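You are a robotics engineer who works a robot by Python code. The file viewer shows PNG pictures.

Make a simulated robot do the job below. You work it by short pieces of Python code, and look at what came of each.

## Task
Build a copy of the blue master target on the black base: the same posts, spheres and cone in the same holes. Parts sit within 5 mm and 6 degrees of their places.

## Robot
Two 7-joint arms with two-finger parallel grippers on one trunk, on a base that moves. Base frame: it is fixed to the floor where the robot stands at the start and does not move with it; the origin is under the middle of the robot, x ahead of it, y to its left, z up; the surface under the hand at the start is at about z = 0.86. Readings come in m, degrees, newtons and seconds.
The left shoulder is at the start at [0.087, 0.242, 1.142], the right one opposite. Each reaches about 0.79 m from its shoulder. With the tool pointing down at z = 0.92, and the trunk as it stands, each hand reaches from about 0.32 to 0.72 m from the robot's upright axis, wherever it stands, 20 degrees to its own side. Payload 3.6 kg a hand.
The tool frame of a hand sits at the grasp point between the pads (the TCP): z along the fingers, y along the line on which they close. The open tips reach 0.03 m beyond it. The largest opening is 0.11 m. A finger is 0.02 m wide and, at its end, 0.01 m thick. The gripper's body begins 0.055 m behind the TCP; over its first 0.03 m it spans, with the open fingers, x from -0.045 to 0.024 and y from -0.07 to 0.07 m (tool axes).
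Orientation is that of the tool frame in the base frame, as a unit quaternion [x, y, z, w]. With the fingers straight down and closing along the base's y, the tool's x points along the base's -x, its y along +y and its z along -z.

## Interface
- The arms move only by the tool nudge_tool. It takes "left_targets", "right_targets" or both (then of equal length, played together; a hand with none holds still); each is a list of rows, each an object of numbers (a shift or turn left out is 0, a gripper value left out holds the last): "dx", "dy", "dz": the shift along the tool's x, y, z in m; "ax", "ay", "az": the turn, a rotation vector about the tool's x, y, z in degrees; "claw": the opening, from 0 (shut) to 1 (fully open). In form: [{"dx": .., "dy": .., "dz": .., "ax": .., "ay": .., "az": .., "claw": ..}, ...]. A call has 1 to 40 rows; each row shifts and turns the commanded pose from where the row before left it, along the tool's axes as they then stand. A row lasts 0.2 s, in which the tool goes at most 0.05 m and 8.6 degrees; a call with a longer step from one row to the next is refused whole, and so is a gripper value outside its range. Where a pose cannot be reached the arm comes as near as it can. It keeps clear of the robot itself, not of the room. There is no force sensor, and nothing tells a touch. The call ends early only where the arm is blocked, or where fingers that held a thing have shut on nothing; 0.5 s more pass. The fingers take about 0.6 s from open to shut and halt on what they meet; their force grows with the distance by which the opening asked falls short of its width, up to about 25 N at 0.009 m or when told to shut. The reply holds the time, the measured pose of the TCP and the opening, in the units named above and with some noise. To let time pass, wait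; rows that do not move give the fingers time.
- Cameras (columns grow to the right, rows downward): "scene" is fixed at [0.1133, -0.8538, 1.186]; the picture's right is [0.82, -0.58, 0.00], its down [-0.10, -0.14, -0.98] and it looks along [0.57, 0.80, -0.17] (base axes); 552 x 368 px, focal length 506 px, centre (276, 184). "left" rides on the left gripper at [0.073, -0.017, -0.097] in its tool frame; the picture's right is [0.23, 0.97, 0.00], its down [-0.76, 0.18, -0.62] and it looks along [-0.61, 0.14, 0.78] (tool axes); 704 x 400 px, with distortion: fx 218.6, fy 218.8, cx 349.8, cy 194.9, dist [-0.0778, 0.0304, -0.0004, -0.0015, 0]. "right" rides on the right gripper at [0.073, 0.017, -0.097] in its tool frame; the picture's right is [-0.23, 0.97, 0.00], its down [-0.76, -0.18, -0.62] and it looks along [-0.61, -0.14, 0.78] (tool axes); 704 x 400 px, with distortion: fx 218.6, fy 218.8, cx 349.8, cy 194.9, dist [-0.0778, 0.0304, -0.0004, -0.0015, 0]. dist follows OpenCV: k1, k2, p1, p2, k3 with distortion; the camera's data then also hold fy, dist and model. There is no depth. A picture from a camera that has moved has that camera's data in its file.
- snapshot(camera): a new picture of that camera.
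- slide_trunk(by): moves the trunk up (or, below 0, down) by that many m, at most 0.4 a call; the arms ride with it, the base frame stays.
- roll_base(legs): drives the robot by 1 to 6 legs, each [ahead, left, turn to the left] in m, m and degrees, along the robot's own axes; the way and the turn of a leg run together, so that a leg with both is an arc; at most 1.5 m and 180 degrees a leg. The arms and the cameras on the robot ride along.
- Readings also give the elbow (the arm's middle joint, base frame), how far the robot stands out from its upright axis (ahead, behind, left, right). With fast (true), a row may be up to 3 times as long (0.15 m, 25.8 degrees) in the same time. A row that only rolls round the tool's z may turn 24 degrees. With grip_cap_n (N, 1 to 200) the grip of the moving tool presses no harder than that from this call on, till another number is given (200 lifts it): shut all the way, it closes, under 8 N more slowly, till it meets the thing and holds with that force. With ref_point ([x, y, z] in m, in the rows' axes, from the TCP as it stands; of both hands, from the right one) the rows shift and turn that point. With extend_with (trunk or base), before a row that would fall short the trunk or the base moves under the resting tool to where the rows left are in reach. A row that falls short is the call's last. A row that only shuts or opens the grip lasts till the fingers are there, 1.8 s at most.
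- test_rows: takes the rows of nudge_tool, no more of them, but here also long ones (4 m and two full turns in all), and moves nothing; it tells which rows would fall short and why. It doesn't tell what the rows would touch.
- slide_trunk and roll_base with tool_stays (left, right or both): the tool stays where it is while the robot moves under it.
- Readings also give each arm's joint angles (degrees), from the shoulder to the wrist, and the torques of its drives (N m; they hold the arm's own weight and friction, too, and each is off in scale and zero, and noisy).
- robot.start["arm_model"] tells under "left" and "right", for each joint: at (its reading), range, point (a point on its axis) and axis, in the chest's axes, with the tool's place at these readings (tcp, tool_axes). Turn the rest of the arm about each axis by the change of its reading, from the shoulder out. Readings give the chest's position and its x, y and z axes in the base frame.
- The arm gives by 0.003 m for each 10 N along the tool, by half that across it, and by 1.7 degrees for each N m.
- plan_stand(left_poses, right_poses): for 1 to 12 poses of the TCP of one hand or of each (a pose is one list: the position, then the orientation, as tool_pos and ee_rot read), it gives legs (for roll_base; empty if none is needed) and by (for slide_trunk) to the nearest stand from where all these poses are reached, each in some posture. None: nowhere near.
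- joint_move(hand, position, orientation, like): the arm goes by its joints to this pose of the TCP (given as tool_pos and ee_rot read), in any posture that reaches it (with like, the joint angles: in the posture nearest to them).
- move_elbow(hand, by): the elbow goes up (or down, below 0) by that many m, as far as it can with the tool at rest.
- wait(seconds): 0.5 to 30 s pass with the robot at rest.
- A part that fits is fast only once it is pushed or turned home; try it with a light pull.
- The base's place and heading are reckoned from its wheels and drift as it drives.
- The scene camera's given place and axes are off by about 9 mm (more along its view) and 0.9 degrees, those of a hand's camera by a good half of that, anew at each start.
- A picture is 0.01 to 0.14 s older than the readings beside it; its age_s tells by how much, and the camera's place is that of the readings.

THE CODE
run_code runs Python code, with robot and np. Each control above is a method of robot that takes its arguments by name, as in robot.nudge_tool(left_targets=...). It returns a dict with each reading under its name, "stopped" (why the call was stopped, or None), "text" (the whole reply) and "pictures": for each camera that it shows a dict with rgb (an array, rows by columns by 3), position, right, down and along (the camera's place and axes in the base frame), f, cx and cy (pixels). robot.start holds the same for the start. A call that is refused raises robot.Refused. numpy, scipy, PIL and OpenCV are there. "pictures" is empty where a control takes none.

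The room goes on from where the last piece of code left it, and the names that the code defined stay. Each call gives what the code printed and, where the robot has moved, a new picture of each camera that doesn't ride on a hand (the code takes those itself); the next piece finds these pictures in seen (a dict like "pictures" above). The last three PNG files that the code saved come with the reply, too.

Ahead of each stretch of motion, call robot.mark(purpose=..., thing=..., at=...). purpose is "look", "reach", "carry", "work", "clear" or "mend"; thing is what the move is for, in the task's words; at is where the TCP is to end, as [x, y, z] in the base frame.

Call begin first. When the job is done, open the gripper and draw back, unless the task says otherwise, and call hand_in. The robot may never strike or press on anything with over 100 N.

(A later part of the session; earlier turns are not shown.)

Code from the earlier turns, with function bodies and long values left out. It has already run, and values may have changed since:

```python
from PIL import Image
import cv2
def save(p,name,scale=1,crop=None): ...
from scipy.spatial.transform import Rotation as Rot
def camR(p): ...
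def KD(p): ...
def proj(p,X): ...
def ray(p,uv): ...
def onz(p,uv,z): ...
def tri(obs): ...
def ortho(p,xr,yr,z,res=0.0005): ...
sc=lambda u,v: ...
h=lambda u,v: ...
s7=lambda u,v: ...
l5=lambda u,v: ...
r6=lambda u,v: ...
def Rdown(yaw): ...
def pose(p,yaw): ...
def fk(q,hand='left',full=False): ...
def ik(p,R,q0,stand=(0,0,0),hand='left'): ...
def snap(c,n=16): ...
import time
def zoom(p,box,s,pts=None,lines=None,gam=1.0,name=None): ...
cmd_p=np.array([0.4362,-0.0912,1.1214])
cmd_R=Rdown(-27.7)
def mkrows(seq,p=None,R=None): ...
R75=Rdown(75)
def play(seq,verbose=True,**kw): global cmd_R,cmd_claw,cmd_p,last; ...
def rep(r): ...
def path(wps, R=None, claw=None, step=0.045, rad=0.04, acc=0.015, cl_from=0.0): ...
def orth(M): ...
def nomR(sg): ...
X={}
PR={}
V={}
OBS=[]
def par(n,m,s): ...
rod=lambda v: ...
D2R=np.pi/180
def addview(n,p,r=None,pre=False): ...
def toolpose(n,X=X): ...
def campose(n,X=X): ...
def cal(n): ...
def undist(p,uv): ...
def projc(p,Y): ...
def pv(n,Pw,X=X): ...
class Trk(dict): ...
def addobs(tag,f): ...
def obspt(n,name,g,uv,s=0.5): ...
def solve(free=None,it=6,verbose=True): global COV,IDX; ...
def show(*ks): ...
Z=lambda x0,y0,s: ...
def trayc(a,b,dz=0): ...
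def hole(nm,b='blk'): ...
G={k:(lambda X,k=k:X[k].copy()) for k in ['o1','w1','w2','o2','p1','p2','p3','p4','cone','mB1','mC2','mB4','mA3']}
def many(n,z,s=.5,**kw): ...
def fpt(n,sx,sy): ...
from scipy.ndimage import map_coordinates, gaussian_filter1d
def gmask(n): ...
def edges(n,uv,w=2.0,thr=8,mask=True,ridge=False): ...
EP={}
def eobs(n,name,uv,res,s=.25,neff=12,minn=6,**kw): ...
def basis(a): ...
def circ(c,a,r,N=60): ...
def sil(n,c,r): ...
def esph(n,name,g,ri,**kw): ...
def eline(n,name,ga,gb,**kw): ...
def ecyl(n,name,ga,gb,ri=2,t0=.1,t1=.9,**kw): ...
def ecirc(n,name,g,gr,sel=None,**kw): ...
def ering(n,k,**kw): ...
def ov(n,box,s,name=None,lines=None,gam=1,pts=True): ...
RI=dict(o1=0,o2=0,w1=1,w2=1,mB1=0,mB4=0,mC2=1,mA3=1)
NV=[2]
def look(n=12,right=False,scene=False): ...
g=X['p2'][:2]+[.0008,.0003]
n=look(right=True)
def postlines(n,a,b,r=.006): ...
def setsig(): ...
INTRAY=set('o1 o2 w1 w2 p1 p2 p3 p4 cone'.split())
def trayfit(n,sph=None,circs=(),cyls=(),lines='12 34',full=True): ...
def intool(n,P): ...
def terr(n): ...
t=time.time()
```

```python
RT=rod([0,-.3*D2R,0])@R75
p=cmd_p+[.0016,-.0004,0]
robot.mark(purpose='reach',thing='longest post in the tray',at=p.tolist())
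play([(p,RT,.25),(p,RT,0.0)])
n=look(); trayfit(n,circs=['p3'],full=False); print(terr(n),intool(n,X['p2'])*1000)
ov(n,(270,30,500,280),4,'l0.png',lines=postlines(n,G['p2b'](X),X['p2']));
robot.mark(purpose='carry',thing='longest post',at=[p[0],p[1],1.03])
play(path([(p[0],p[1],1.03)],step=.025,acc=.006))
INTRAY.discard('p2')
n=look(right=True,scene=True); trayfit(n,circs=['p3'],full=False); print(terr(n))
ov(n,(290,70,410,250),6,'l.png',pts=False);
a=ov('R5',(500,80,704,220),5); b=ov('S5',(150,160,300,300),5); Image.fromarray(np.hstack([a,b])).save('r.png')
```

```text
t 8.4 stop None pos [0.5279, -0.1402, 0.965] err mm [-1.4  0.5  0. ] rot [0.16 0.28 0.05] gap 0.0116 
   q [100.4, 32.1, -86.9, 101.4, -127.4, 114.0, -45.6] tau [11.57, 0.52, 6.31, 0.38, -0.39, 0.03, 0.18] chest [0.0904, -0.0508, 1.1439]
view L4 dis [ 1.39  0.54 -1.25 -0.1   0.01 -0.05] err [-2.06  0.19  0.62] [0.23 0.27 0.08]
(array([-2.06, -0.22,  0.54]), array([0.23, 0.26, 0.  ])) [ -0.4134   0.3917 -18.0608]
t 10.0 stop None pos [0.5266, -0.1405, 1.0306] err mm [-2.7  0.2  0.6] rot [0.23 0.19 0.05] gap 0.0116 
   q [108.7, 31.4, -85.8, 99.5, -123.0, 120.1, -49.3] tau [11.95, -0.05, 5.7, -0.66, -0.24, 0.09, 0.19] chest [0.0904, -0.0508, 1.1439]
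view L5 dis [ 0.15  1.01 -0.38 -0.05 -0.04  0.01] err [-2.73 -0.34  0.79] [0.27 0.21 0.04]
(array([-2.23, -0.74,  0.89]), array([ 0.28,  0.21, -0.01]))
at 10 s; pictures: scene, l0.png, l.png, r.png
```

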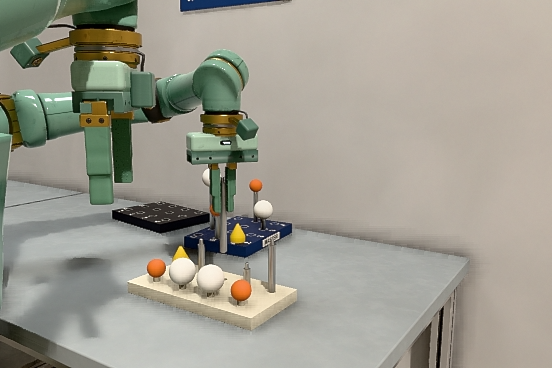

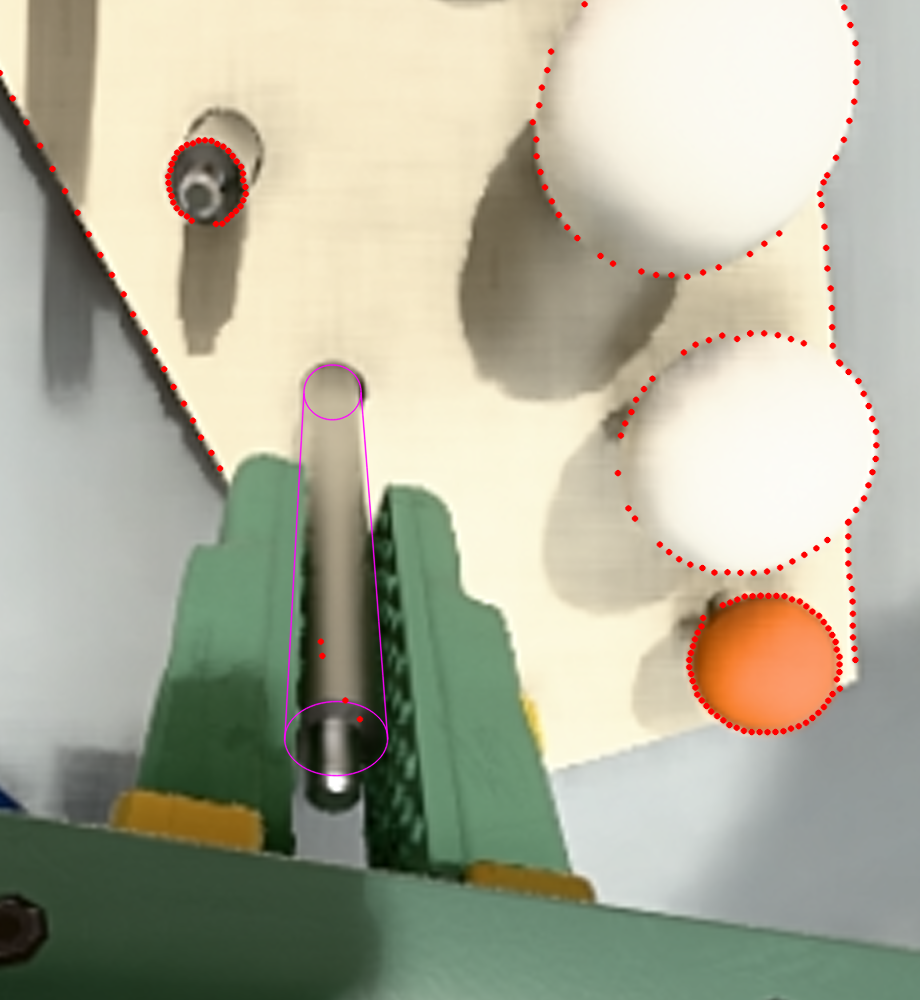

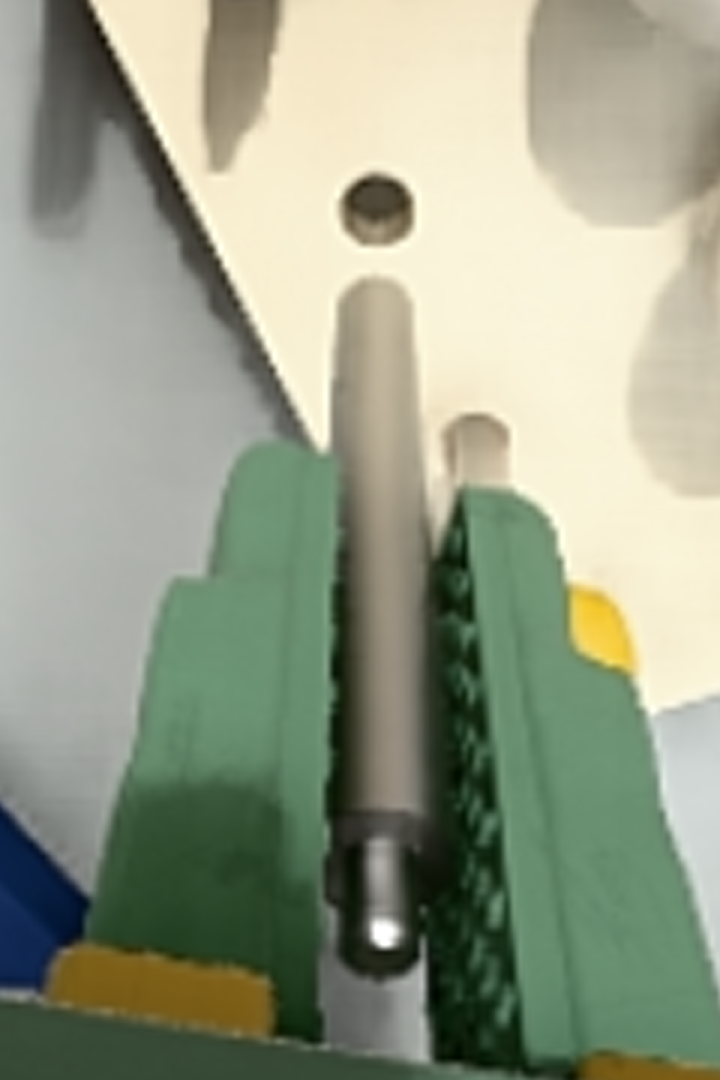

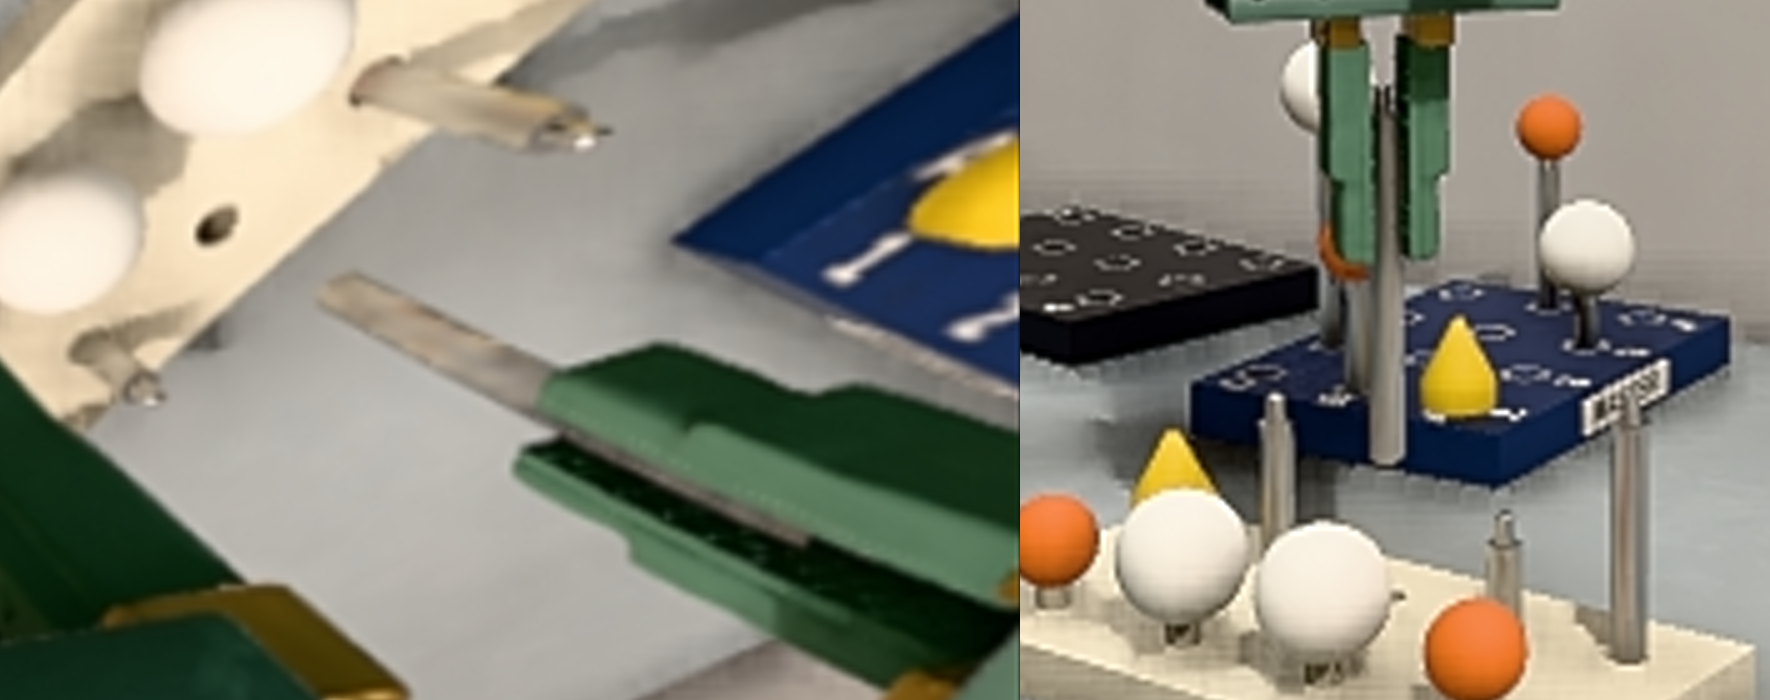

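```python
def tw(n,k): 
    def g(X):
        p,R=toolpose(n,X); return p+R@X[k]
    return g
def same(n,ref):
    V[n]['tp']=V[ref]['tp'];V[n]['tR']=V[ref]['tR']; X['v_'+n][:]=X['v_'+ref]; PR['v_'+n][1][:]=1
    addobs((n,'same'),lambda X:(X['v_'+n]-X['v_'+ref])/np.array([1e-4]*3+[2e-4]*3))
def setsig():
    for k in PR:
        if k.startswith('v_') and PR[k][1][0]==.0004: PR[k][1][:3]=.0006
same('R5','R2')
for k in ['o1','w1','w2']: esph('R5',k,G[k],RI[k])
par('hb2',[0,0,.098],[.003,.003,.005]); par('ht2',[0,0,-.018],[.003,.003,.003]); par('trh',[.0068],.001)
for it in range(2):
    ecyl('L5','h',tw('L5','hb2'),tw('L5','ht2'),t0=.05,t1=.45,w=1.5)
    ecyl('R5','h',tw('L5','hb2'),tw('L5','ht2'),t0=.05,t1=.5,w=2)
    ecyl('S5','h',tw('L5','hb2'),tw('L5','ht2'),t0=.03,t1=.2,w=1.5)
    ecirc('L5','p2h',G['p2b'],lambda X:X['trh'][0],w=1.5,neff=6);ecirc('R5','p2h',G['p2b'],lambda X:X['trh'][0],w=1.5,neff=6)
    obspt('S5','hb',tw('L5','hb2'),Z(150,160,5)(367,459),.4)
    obspt('L5','ht',tw('L5','ht2'),Z(290,70,6)(382,864),.6)
    solve(it=3)
show('hb2','ht2','trh','cam_left','p2')
a=ov('L5',(320,90,390,240),7,lines=postlines('L5',tw('L5','hb2')(X),tw('L5','ht2')(X)),pts=False)
b=ov('R5',(530,90,650,240),7,lines=postlines('R5',tw('L5','hb2')(X),tw('L5','ht2')(X)),pts=False)
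Image.fromarray(np.hstack([a,b])).save('r.png')
for k in ['C2','B4','B1','A3','A1']: print(k,G[k](X))
```

```text
rms 0.3451673712773622 4523
rms 0.34488264351992143 4524
hb2 [ -1.    -0.07 101.45] +- [0.5  0.19 1.29]
ht2 [  0.46  -0.07 -18.51] +- [0.98 0.35 1.37]
trh [6.44] +- [0.12]
cam_left [-4.51 -0.33  5.32 -6.79 -1.58 -7.45] +- [0.43 0.27 1.03 1.39 1.73 1.94]
p2 [ 526.76 -140.41  983.95] +- [0.31 0.38 1.04]
C2 [0.6767 0.4164 0.8873]
B4 [0.6511 0.2963 0.8873]
B1 [0.614  0.4593 0.8873]
A3 [0.5885 0.3392 0.8873]
A1 [0.5637 0.4479 0.8873]
at 10 s; pictures: r.png
```

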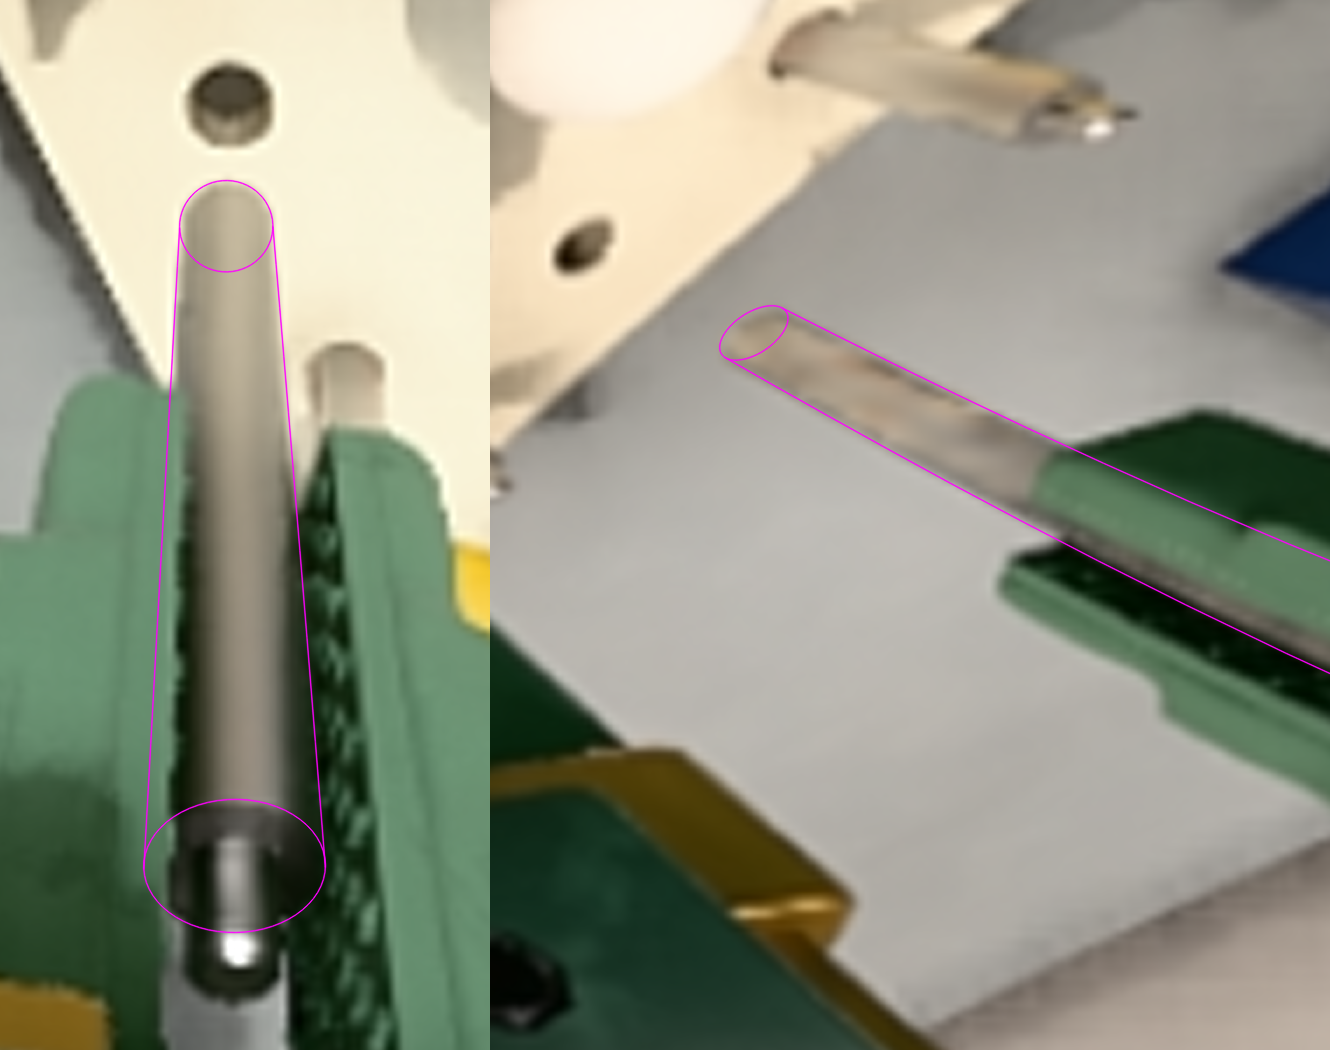

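```python
OFF=np.array([.002,.0003,-.0005])
tgt=G['C2'](X)+[0,0,.1015+.022]+OFF
robot.mark(purpose='carry',thing='longest post to hole C2',at=tgt.tolist())
play(path([(cmd_p[0],cmd_p[1],1.075),(0.565,0.15,1.075),(tgt[0],tgt[1],1.05),tgt],rad=.05,acc=.012))
n=look(scene=True)
HK=[a+j for a in 'ABC' for j in '1234']
def rings(n): return [pv(n,circ(G[k](X),[0,0,1],X['ring'][0])) for k in HK]
ov(n,(0,0,704,400),2,'l0.png')
ov(n,(280,0,500,220),6,'l.png',lines=rings(n));
```

```text
t 14.0 stop None pos [0.678, 0.4184, 1.01] err mm [-0.7  1.7 -0.3] rot [ 0.05  0.05 -0.11] gap 0.0116 
   q [115.9, 89.6, -93.2, 67.6, -138.8, 125.7, -144.0] tau [5.42, -3.0, 5.34, 1.04, -0.09, 0.1, 0.16] chest [0.0895, -0.0501, 1.1468]
view L6 dis [-0.25  0.42 -0.79  0.07  0.04 -0.13] err [-0.52  1.44  0.07] [ 0.    0.02 -0.02]
at 14 s; pictures: scene, l0.png, l.png
```

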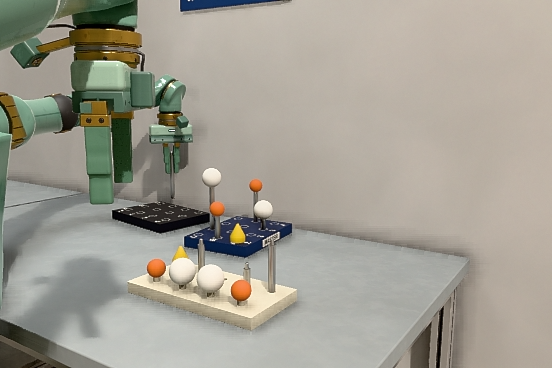

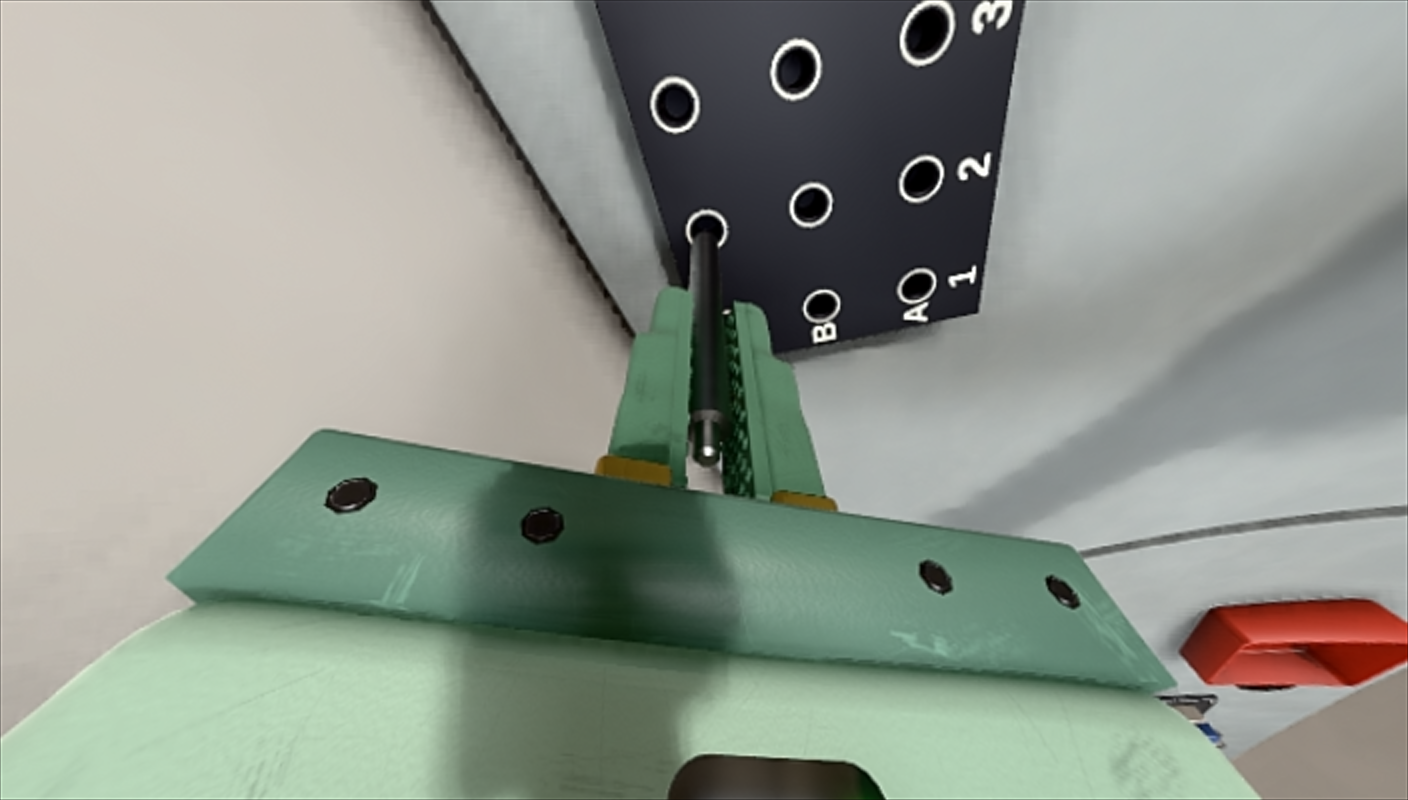

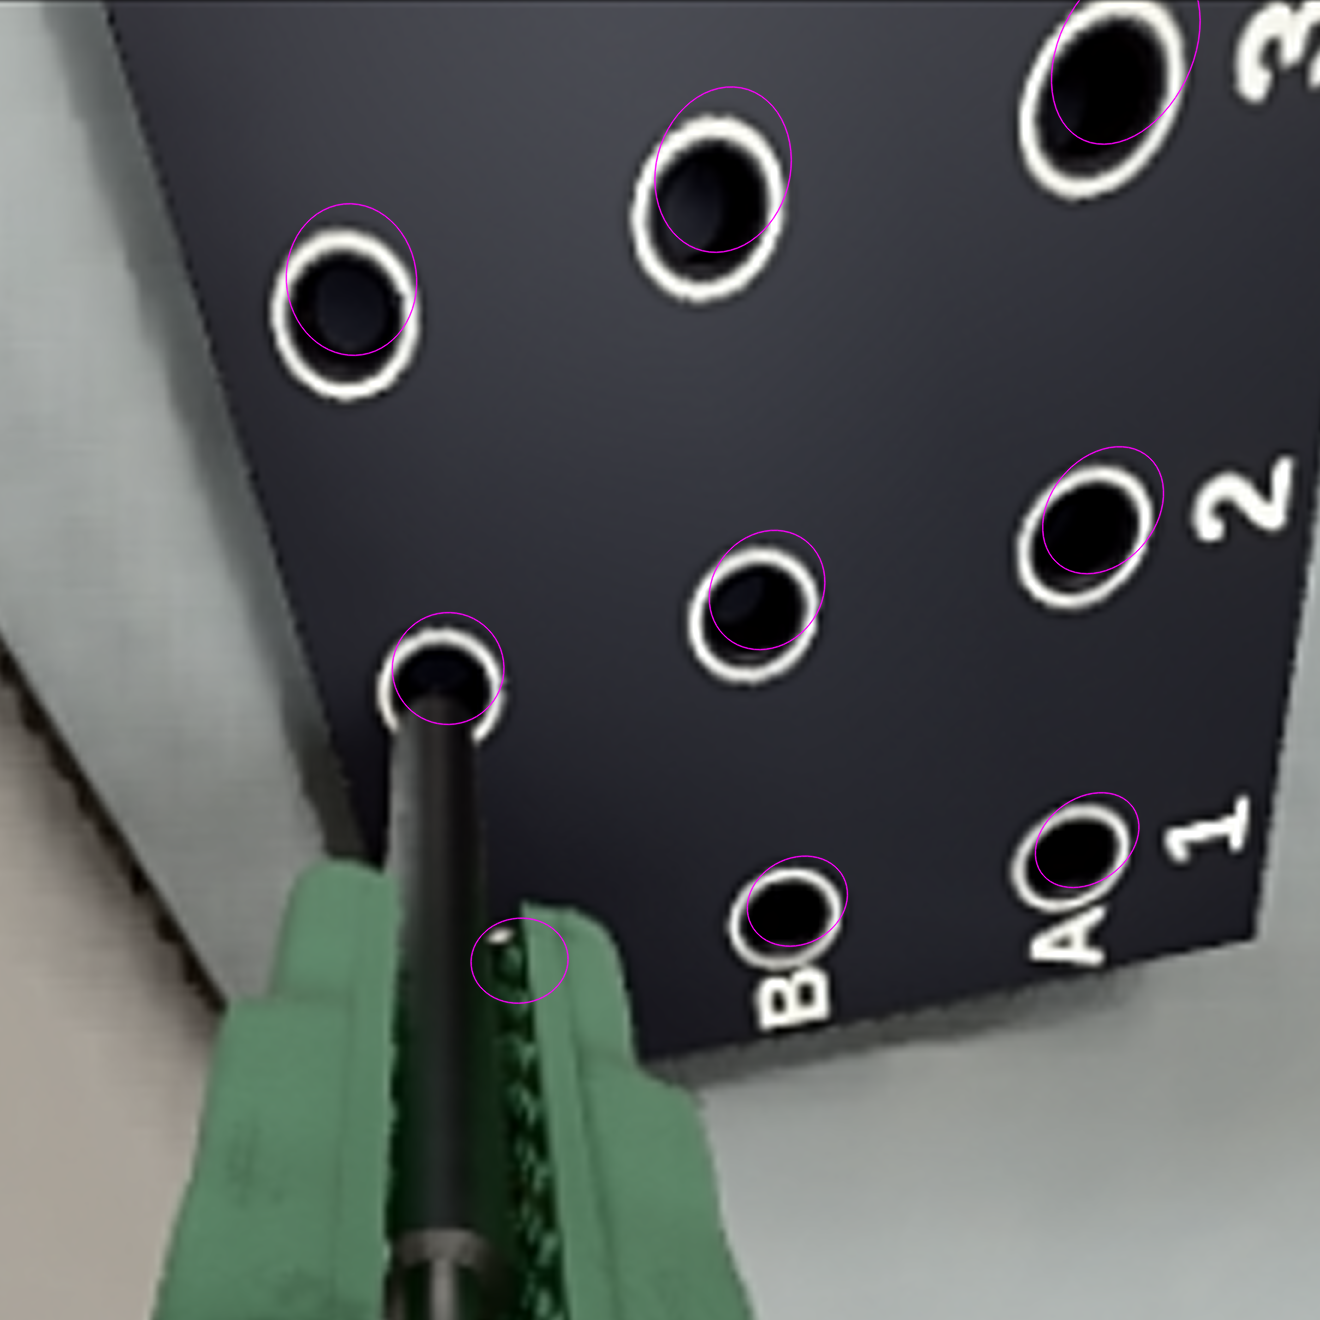

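```python
many('L6',Z(280,0,6),1.0,C3=(345,314),B3=(708,208),A3=(1102,95),C2=(440,689),B2=(754,614),A2=(1084,536),B1=(786,917),A1=(1071,856))
solve(it=4)
OCC=set()
def blkfit(n,full=True,skip=()):
    setsig()
    for it in range(2):
        for k in HK:
            if k not in skip: ering(n,k,w=3 if it==0 else 1.2,s=.15,minn=16)
        solve(free=['v_'+n],verbose=False)
    if full: solve(it=3)
blkfit('L6')
show('cam_left','blk','pitch','ring','hb2','v_L6','tray','odo')
print('bottom-hole',(tw('L6','hb2')(X)-G['C2'](X))*1000,terr('L6'))
c=cal('L6'); a=onz(c,h(428,2),0.862); b=onz(c,h(632,328),0.862); d=(b-a)/np.linalg.norm(b-a); nw=np.array([d[1],-d[0],0]); print(a,b,nw,'edge dist',(a-G['C2'](X))@nw)
ov('L6',(280,0,500,220),5,'l.png',lines=rings('L6')+postlines('L6',tw('L6','hb2')(X),tw('L6','ht2')(X)),pts=False,gam=.7);
ov('S6',(100,60,250,240),6,'s.png',lines=postlines('S6',tw('L6','hb2')(X),tw('L6','ht2')(X)));
```

```text
rms 0.3445192964363547 4540
rms 0.3408187378618654 4827
cam_left [-4.16 -0.38  4.75 -6.44 -1.58 -8.29] +- [0.38 0.21 1.   1.17 1.16 1.13]
blk [564.25 451.78 885.26 225.26] +- [0.6  0.71 1.15 1.61]
pitch [51.94 55.99] +- [0.1  0.11]
ring [9.31] +- [0.03]
hb2 [ -0.89  -0.12 101.98] +- [0.5  0.19 1.27]
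v_L6 [-0.05 -0.37  0.08 -0.14 -0.25  0.13] +- [0.56 0.57 0.48 1.13 1.11 1.06]
tray [ 494.6  -153.76  879.47  386.38   64.94  130.05] +- [0.33 0.4  1.09 1.63 0.17 0.3 ]
odo [ 0.25 -0.64  4.11] +- [0.67 1.01 1.4 ]
bottom-hole [ 0.9522 -1.7616 23.2434] (array([-0.58,  1.08,  0.16]), array([-0.01,  0.  , -0.02]))
[0.7945 0.3264 0.862 ] [0.7268 0.4892 0.862 ] [0.9232 0.3843 0.    ] edge dist 0.07144816395993644
at 14 s; pictures: l.png, s.png
```

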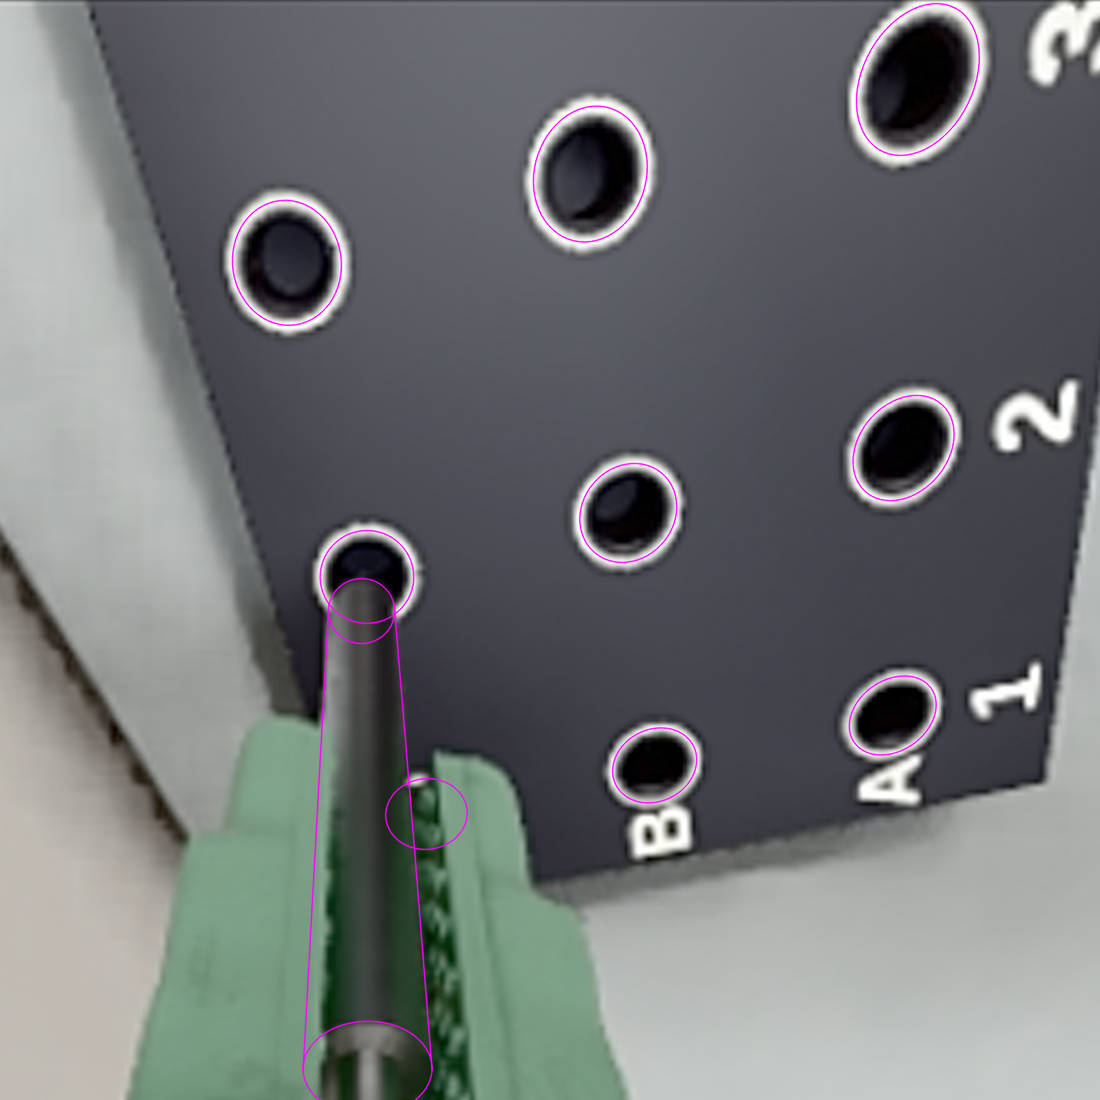

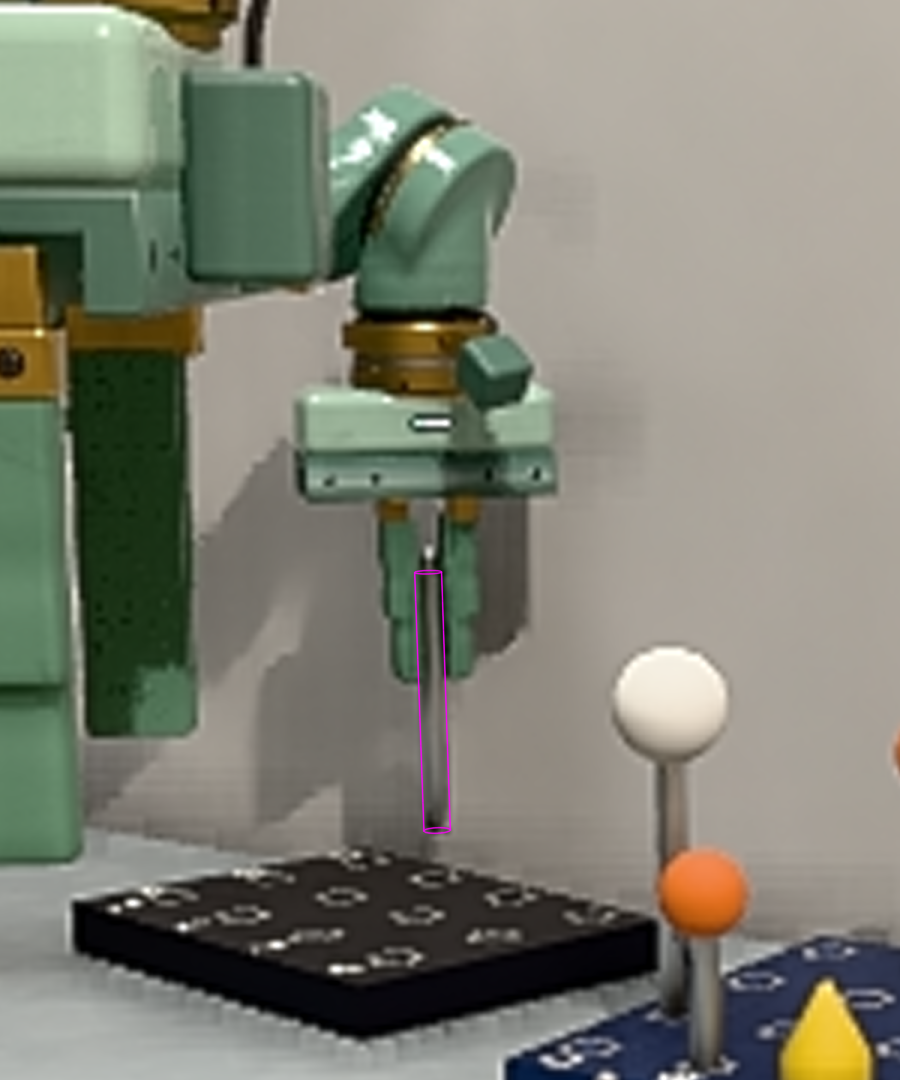

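```python
par('pitch',[.052,.056],.00003)
solve(it=2)
e=tw('L6','hb2')(X)-G['C2'](X)
tgt=cmd_p-e+[0,0,.002]
robot.mark(purpose='carry',thing='longest post into hole C2',at=tgt.tolist())
play(path([tgt+[0,0,.008],tgt],step=.008,acc=.004))
n=look(); blkfit(n); print('bottom-hole',(tw(n,'hb2')(X)-G['C2'](X))*1000,terr(n))
ov(n,(310,80,400,240),6,'l.png',lines=postlines(n,tw(n,'hb2')(X),tw(n,'ht2')(X)),pts=False,gam=.7);
```

```text
rms 0.34096335440137837 4827
t 15.1 stop None pos [0.6763, 0.4199, 0.9894] err mm [-1.4  1.4  0.4] rot [ 0.14  0.12 -0.11] gap 0.0116 
   q [113.3, 90.6, -94.8, 68.6, -133.7, 119.6, -140.1] tau [4.65, -2.65, 5.47, 0.79, -0.14, 0.09, 0.17] chest [0.0895, -0.0501, 1.1467]
view L7 dis [-0.01  2.2   0.83  0.09  0.02 -0.12] err [-1.42  0.26  0.02] [ 0.08  0.1  -0.03]
rms 0.3378212393151474 5126
bottom-hole [-0.698  -0.6108  1.2793] (array([-1.28,  0.35, -0.34]), array([0.05, 0.05, 0.02]))
at 15 s; pictures: scene, l.png
```

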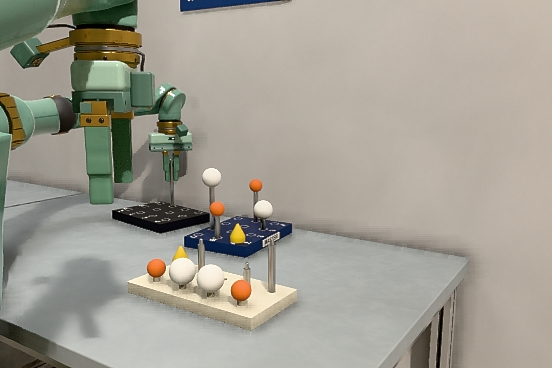

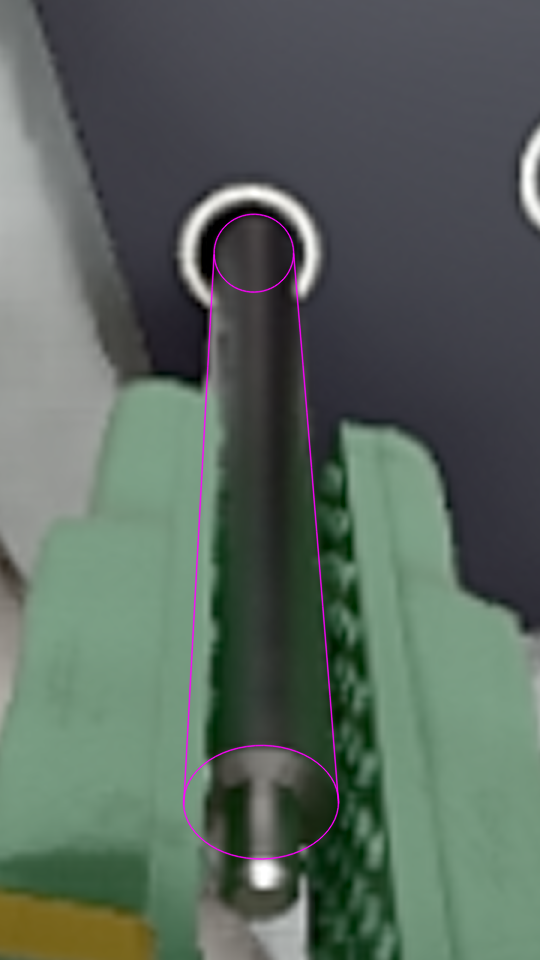

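```python
def force(r,r0):
    q=np.array(r['left_joint angles'],float); cR=np.array(r['chest axes']).T
    J=np.array([(fk(q+np.eye(7)[i]*.01)[0]-fk(q)[0])/(.01*D2R) for i in range(7)])@cR.T
    return np.linalg.lstsq(J,np.array(r['left_joint torques'])-np.array(r0['left_joint torques']),rcond=None)[0].round(1)
r0=last
tgt=cmd_p+[.0007,.0004,-.0213]
robot.mark(purpose='work',thing='press longest post home in C2',at=tgt.tolist())
play(path([tgt+[0,0,.018],tgt],step=.004,acc=.003))
n=look(); blkfit(n,full=False); print('bottom-hole',(tw(n,'hb2')(X)-G['C2'](X))*1000,terr(n),force(last,r0))
ov(n,(310,80,400,240),6,'l.png',lines=postlines(n,tw(n,'hb2')(X),tw(n,'ht2')(X)),pts=False,gam=.7);
```

```text
t 16.6 stop None pos [0.6772, 0.4202, 0.9669] err mm [-1.2  1.3 -0.8] rot [ 0.19 -0.13  0.05] gap 0.0116 
   q [110.9, 91.1, -96.5, 69.3, -129.2, 113.6, -136.6] tau [4.82, -2.29, 5.61, 0.7, 0.28, 0.38, 0.15] chest [0.0896, -0.05, 1.1467]
view L8 dis [ 0.08  1.3   0.68 -0.04 -0.06  0.06] err [-1.26  0.61 -1.1 ] [ 0.22 -0.09  0.01]
bottom-hole [  0.0617   0.2557 -19.6801] (array([-1.48,  0.49, -0.  ]), array([ 0.24, -0.09, -0.01])) [-2.3 -0.3  1.7]
at 17 s; pictures: scene, l.png
```

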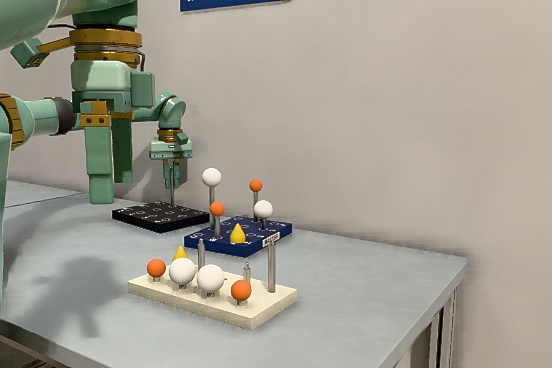

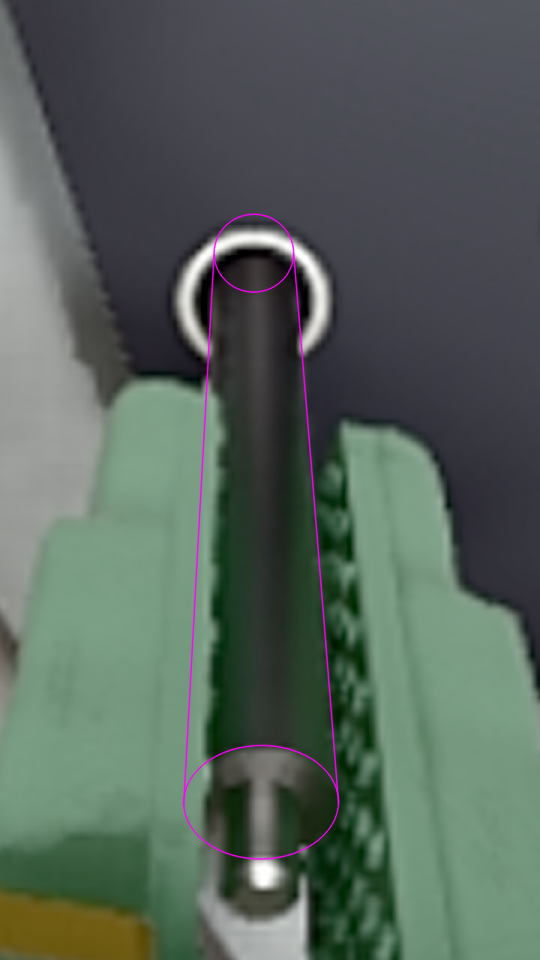

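```python
r0=last
tgt=cmd_p+[0,0,-.005]
robot.mark(purpose='work',thing='press longest post home in C2',at=tgt.tolist())
play(path([tgt],step=.002,acc=.002))
n=look(); blkfit(n,full=False); print('bottom-hole',(tw(n,'hb2')(X)-G['C2'](X))*1000,terr(n),force(last,r0))
ov(n,(310,80,400,240),6,'l.png',lines=postlines(n,tw(n,'hb2')(X),tw(n,'ht2')(X)),pts=False,gam=.7);
```

```text
t 17.4 stop None pos [0.6762, 0.4207, 0.9667] err mm [-2.2  1.8  4. ] rot [ 0.42 -0.25 -0.11] gap 0.0116 
   q [110.6, 91.0, -96.6, 69.1, -128.9, 113.1, -136.2] tau [3.09, -2.75, 3.28, 1.32, 0.67, 0.51, 0.15] chest [0.0891, -0.0505, 1.1458]
view L9 dis [-0.1   3.11 -0.23 -0.04 -0.11 -0.12] err [-2.17  0.2   4.15] [ 0.45 -0.17 -0.03]
bottom-hole [  0.2153   0.191  -20.3652] (array([-1.52,  0.06,  4.31]), array([ 0.44, -0.2 ,  0.02])) [ 0.5 -2.3 -8. ]
at 17 s; pictures: scene, l.png
```

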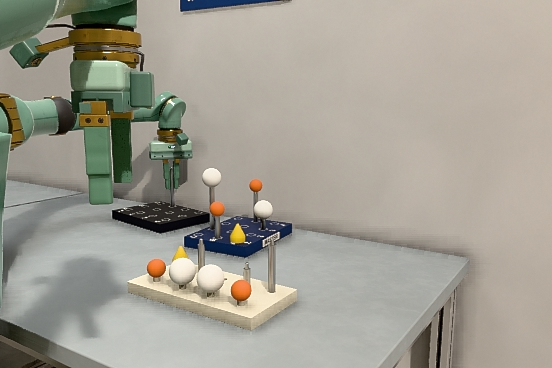

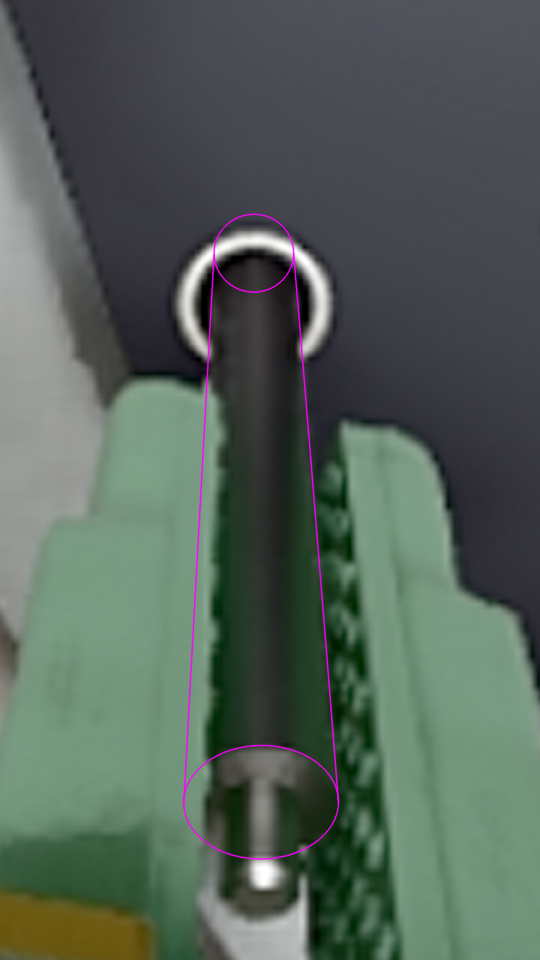

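```python
seat=cmd_p+[0,0,.0043]
robot.mark(purpose='work',thing='press longest post home in C2',at=seat.tolist())
play(path([seat+[0,0,-.009]],step=.003,acc=.003))
n=look(); blkfit(n,full=False); print('bottom-hole',(tw(n,'hb2')(X)-G['C2'](X))*1000,terr(n),force(last,r0))
a=ov(n,(310,80,400,240),6,lines=postlines(n,tw(n,'hb2')(X),tw(n,'ht2')(X)),pts=False,gam=.7)
robot.mark(purpose='work',thing='light pull on the post in C2',at=(seat+[0,0,.0025]).tolist())
play(path([seat+[0,0,.0025]],step=.004,acc=.004))
n=look(); blkfit(n,full=False); print('bottom-hole',(tw(n,'hb2')(X)-G['C2'](X))*1000,terr(n),force(last,r0))
b=ov(n,(310,80,400,240),6,lines=postlines(n,tw(n,'hb2')(X),tw(n,'ht2')(X)),pts=False,gam=.7)
Image.fromarray(np.hstack([a,b])).save('l.png')
```

```text
t 18.0 stop None pos [0.6757, 0.4192, 0.9662] err mm [-2.7  0.3  8.2] rot [ 0.42 -0.25 -0.11] gap 0.0116 
   q [110.3, 90.8, -96.6, 68.9, -128.5, 112.7, -136.0] tau [0.61, -2.39, 0.54, 1.59, 0.95, 0.52, 0.15] chest [0.0876, -0.0523, 1.1472]
view L10 dis [-0.36  1.38 -0.75 -0.06 -0.08 -0.19] err [-2.54 -0.43  8.61] [ 0.46 -0.19  0.02]
bottom-hole [  0.2167  -0.5558 -20.6505] (array([-1.64, -0.72,  8.72]), array([ 0.46, -0.27,  0.02])) [  0.4  -3.2 -17.4]
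t 19.1 stop None pos [0.6767, 0.4194, 0.9686] err mm [-1.7  0.5 -0.9] rot [-0.04 -0.02 -0.11] gap 0.0116 
   q [110.4, 91.0, -95.8, 68.9, -129.2, 114.1, -137.1] tau [5.18, -2.01, 5.35, 0.49, -0.18, 0.09, 0.16] chest [0.0898, -0.0506, 1.1468]
view L11 dis [ 1.16  0.12  0.03 -0.08  0.05 -0.08] err [-2.3   0.4  -0.88] [ 0.01 -0.06 -0.06]
bottom-hole [ -0.1916  -0.7145 -18.0875] (array([-1.67, -0.05, -0.2 ]), array([-0.01, -0.05, -0.06])) [ 1.2  1.3 -0.1]
at 19 s; pictures: scene, l.png
```

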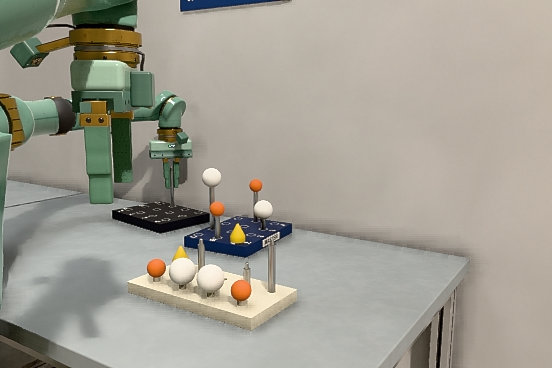

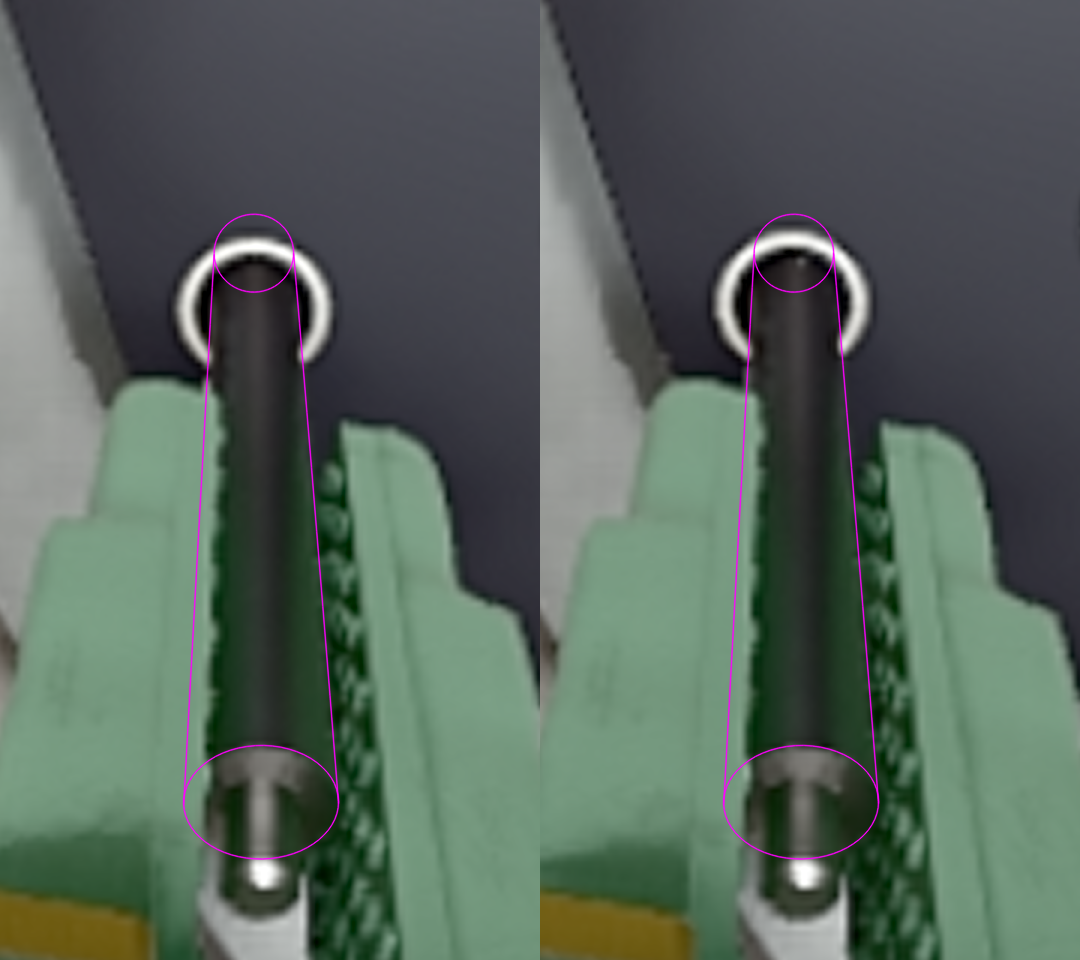

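```python
robot.mark(purpose='work',thing='lift the post clear and press it home again in C2',at=seat.tolist())
play(path([seat+[0,0,.023]],step=.008,acc=.004))
n=look(); blkfit(n,full=False); e=tw(n,'hb2')(X)-G['C2'](X); print('bottom-hole',e*1000,terr(n),force(last,r0))
if np.linalg.norm(e[:2])<.0016:
    play(path([seat+[0,0,-.012]],step=.005,acc=.003))
    n=look(); blkfit(n,full=False); print('bottom-hole',(tw(n,'hb2')(X)-G['C2'](X))*1000,terr(n),force(last,r0))
    a=ov(n,(310,80,400,240),6,lines=postlines(n,tw(n,'hb2')(X),tw(n,'ht2')(X)),pts=False,gam=.7)
    robot.mark(purpose='work',thing='light pull on the post in C2',at=(seat+[0,0,.001]).tolist())
    play(path([seat+[0,0,.001]],step=.004,acc=.0015))
    n=look(); blkfit(n,full=False); print('bottom-hole',(tw(n,'hb2')(X)-G['C2'](X))*1000,terr(n),force(last,r0))
    b=ov(n,(310,80,400,240),6,lines=postlines(n,tw(n,'hb2')(X),tw(n,'ht2')(X)),pts=False,gam=.7)
    Image.fromarray(np.hstack([a,b])).save('l.png')
```

```text
t 20.3 stop None pos [0.6767, 0.4186, 0.9902] err mm [-1.7 -0.3  0.2] rot [ 0.12 -0.04 -0.02] gap 0.0112 
   q [111.7, 90.6, -93.0, 68.7, -133.9, 119.9, -140.3] tau [5.25, -2.19, 5.37, 0.73, -0.11, 0.14, 0.14] chest [0.09, -0.0504, 1.1468]
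view L12 dis [ 1.24  0.44  0.11  0.21 -0.23  0.05] err [-2.34 -0.56  0.18] [-0.03  0.12 -0.06]
bottom-hole [-0.5524 -1.1695  2.6628] (array([-1.8 , -0.46,  0.05]), array([-0.03,  0.07, -0.01])) [1.  0.8 0.1]
t 22.4 stop None pos [0.6758, 0.418, 0.9666] err mm [-2.6 -0.9 11.6] rot [ 0.24 -0.38 -0.11] gap 0.0112 
   q [108.3, 91.0, -94.9, 68.9, -127.9, 112.1, -135.9] tau [0.22, -0.96, -0.23, 0.73, 0.38, 0.34, 0.16] chest [0.0883, -0.0516, 1.1462]
view L13 dis [-0.05 -0.04  1.89  0.11 -0.01 -0.17] err [-2.59 -0.92 10.69] [ 0.16 -0.38  0.  ]
bottom-hole [ -0.1806  -1.2851 -21.5644] (array([-2.32, -0.94, 10.81]), array([ 0.17, -0.42,  0.  ])) [ -0.6  -0.  -18. ]
t 23.8 stop None pos [0.676, 0.4191, 0.9672] err mm [-2.4  0.2 -0.8] rot [-0.02  0.14 -0.11] gap 0.0112 
   q [108.4, 91.0, -94.2, 69.0, -128.6, 113.5, -136.7] tau [5.19, -1.76, 5.34, -0.04, -0.34, 0.02, 0.15] chest [0.0904, -0.0502, 1.1461]
view L14 dis [-0.8   0.31 -0.11  0.05  0.02 -0.1 ] err [-2.02  0.   -0.71] [-0.06  0.13 -0.04]
bottom-hole [ -0.2068  -1.1894 -20.3685] (array([-1.5 , -0.39, -0.98]), array([-0.08,  0.05, -0.03])) [ 1.9  2.5 -0.1]
at 24 s; pictures: scene, l.png
```

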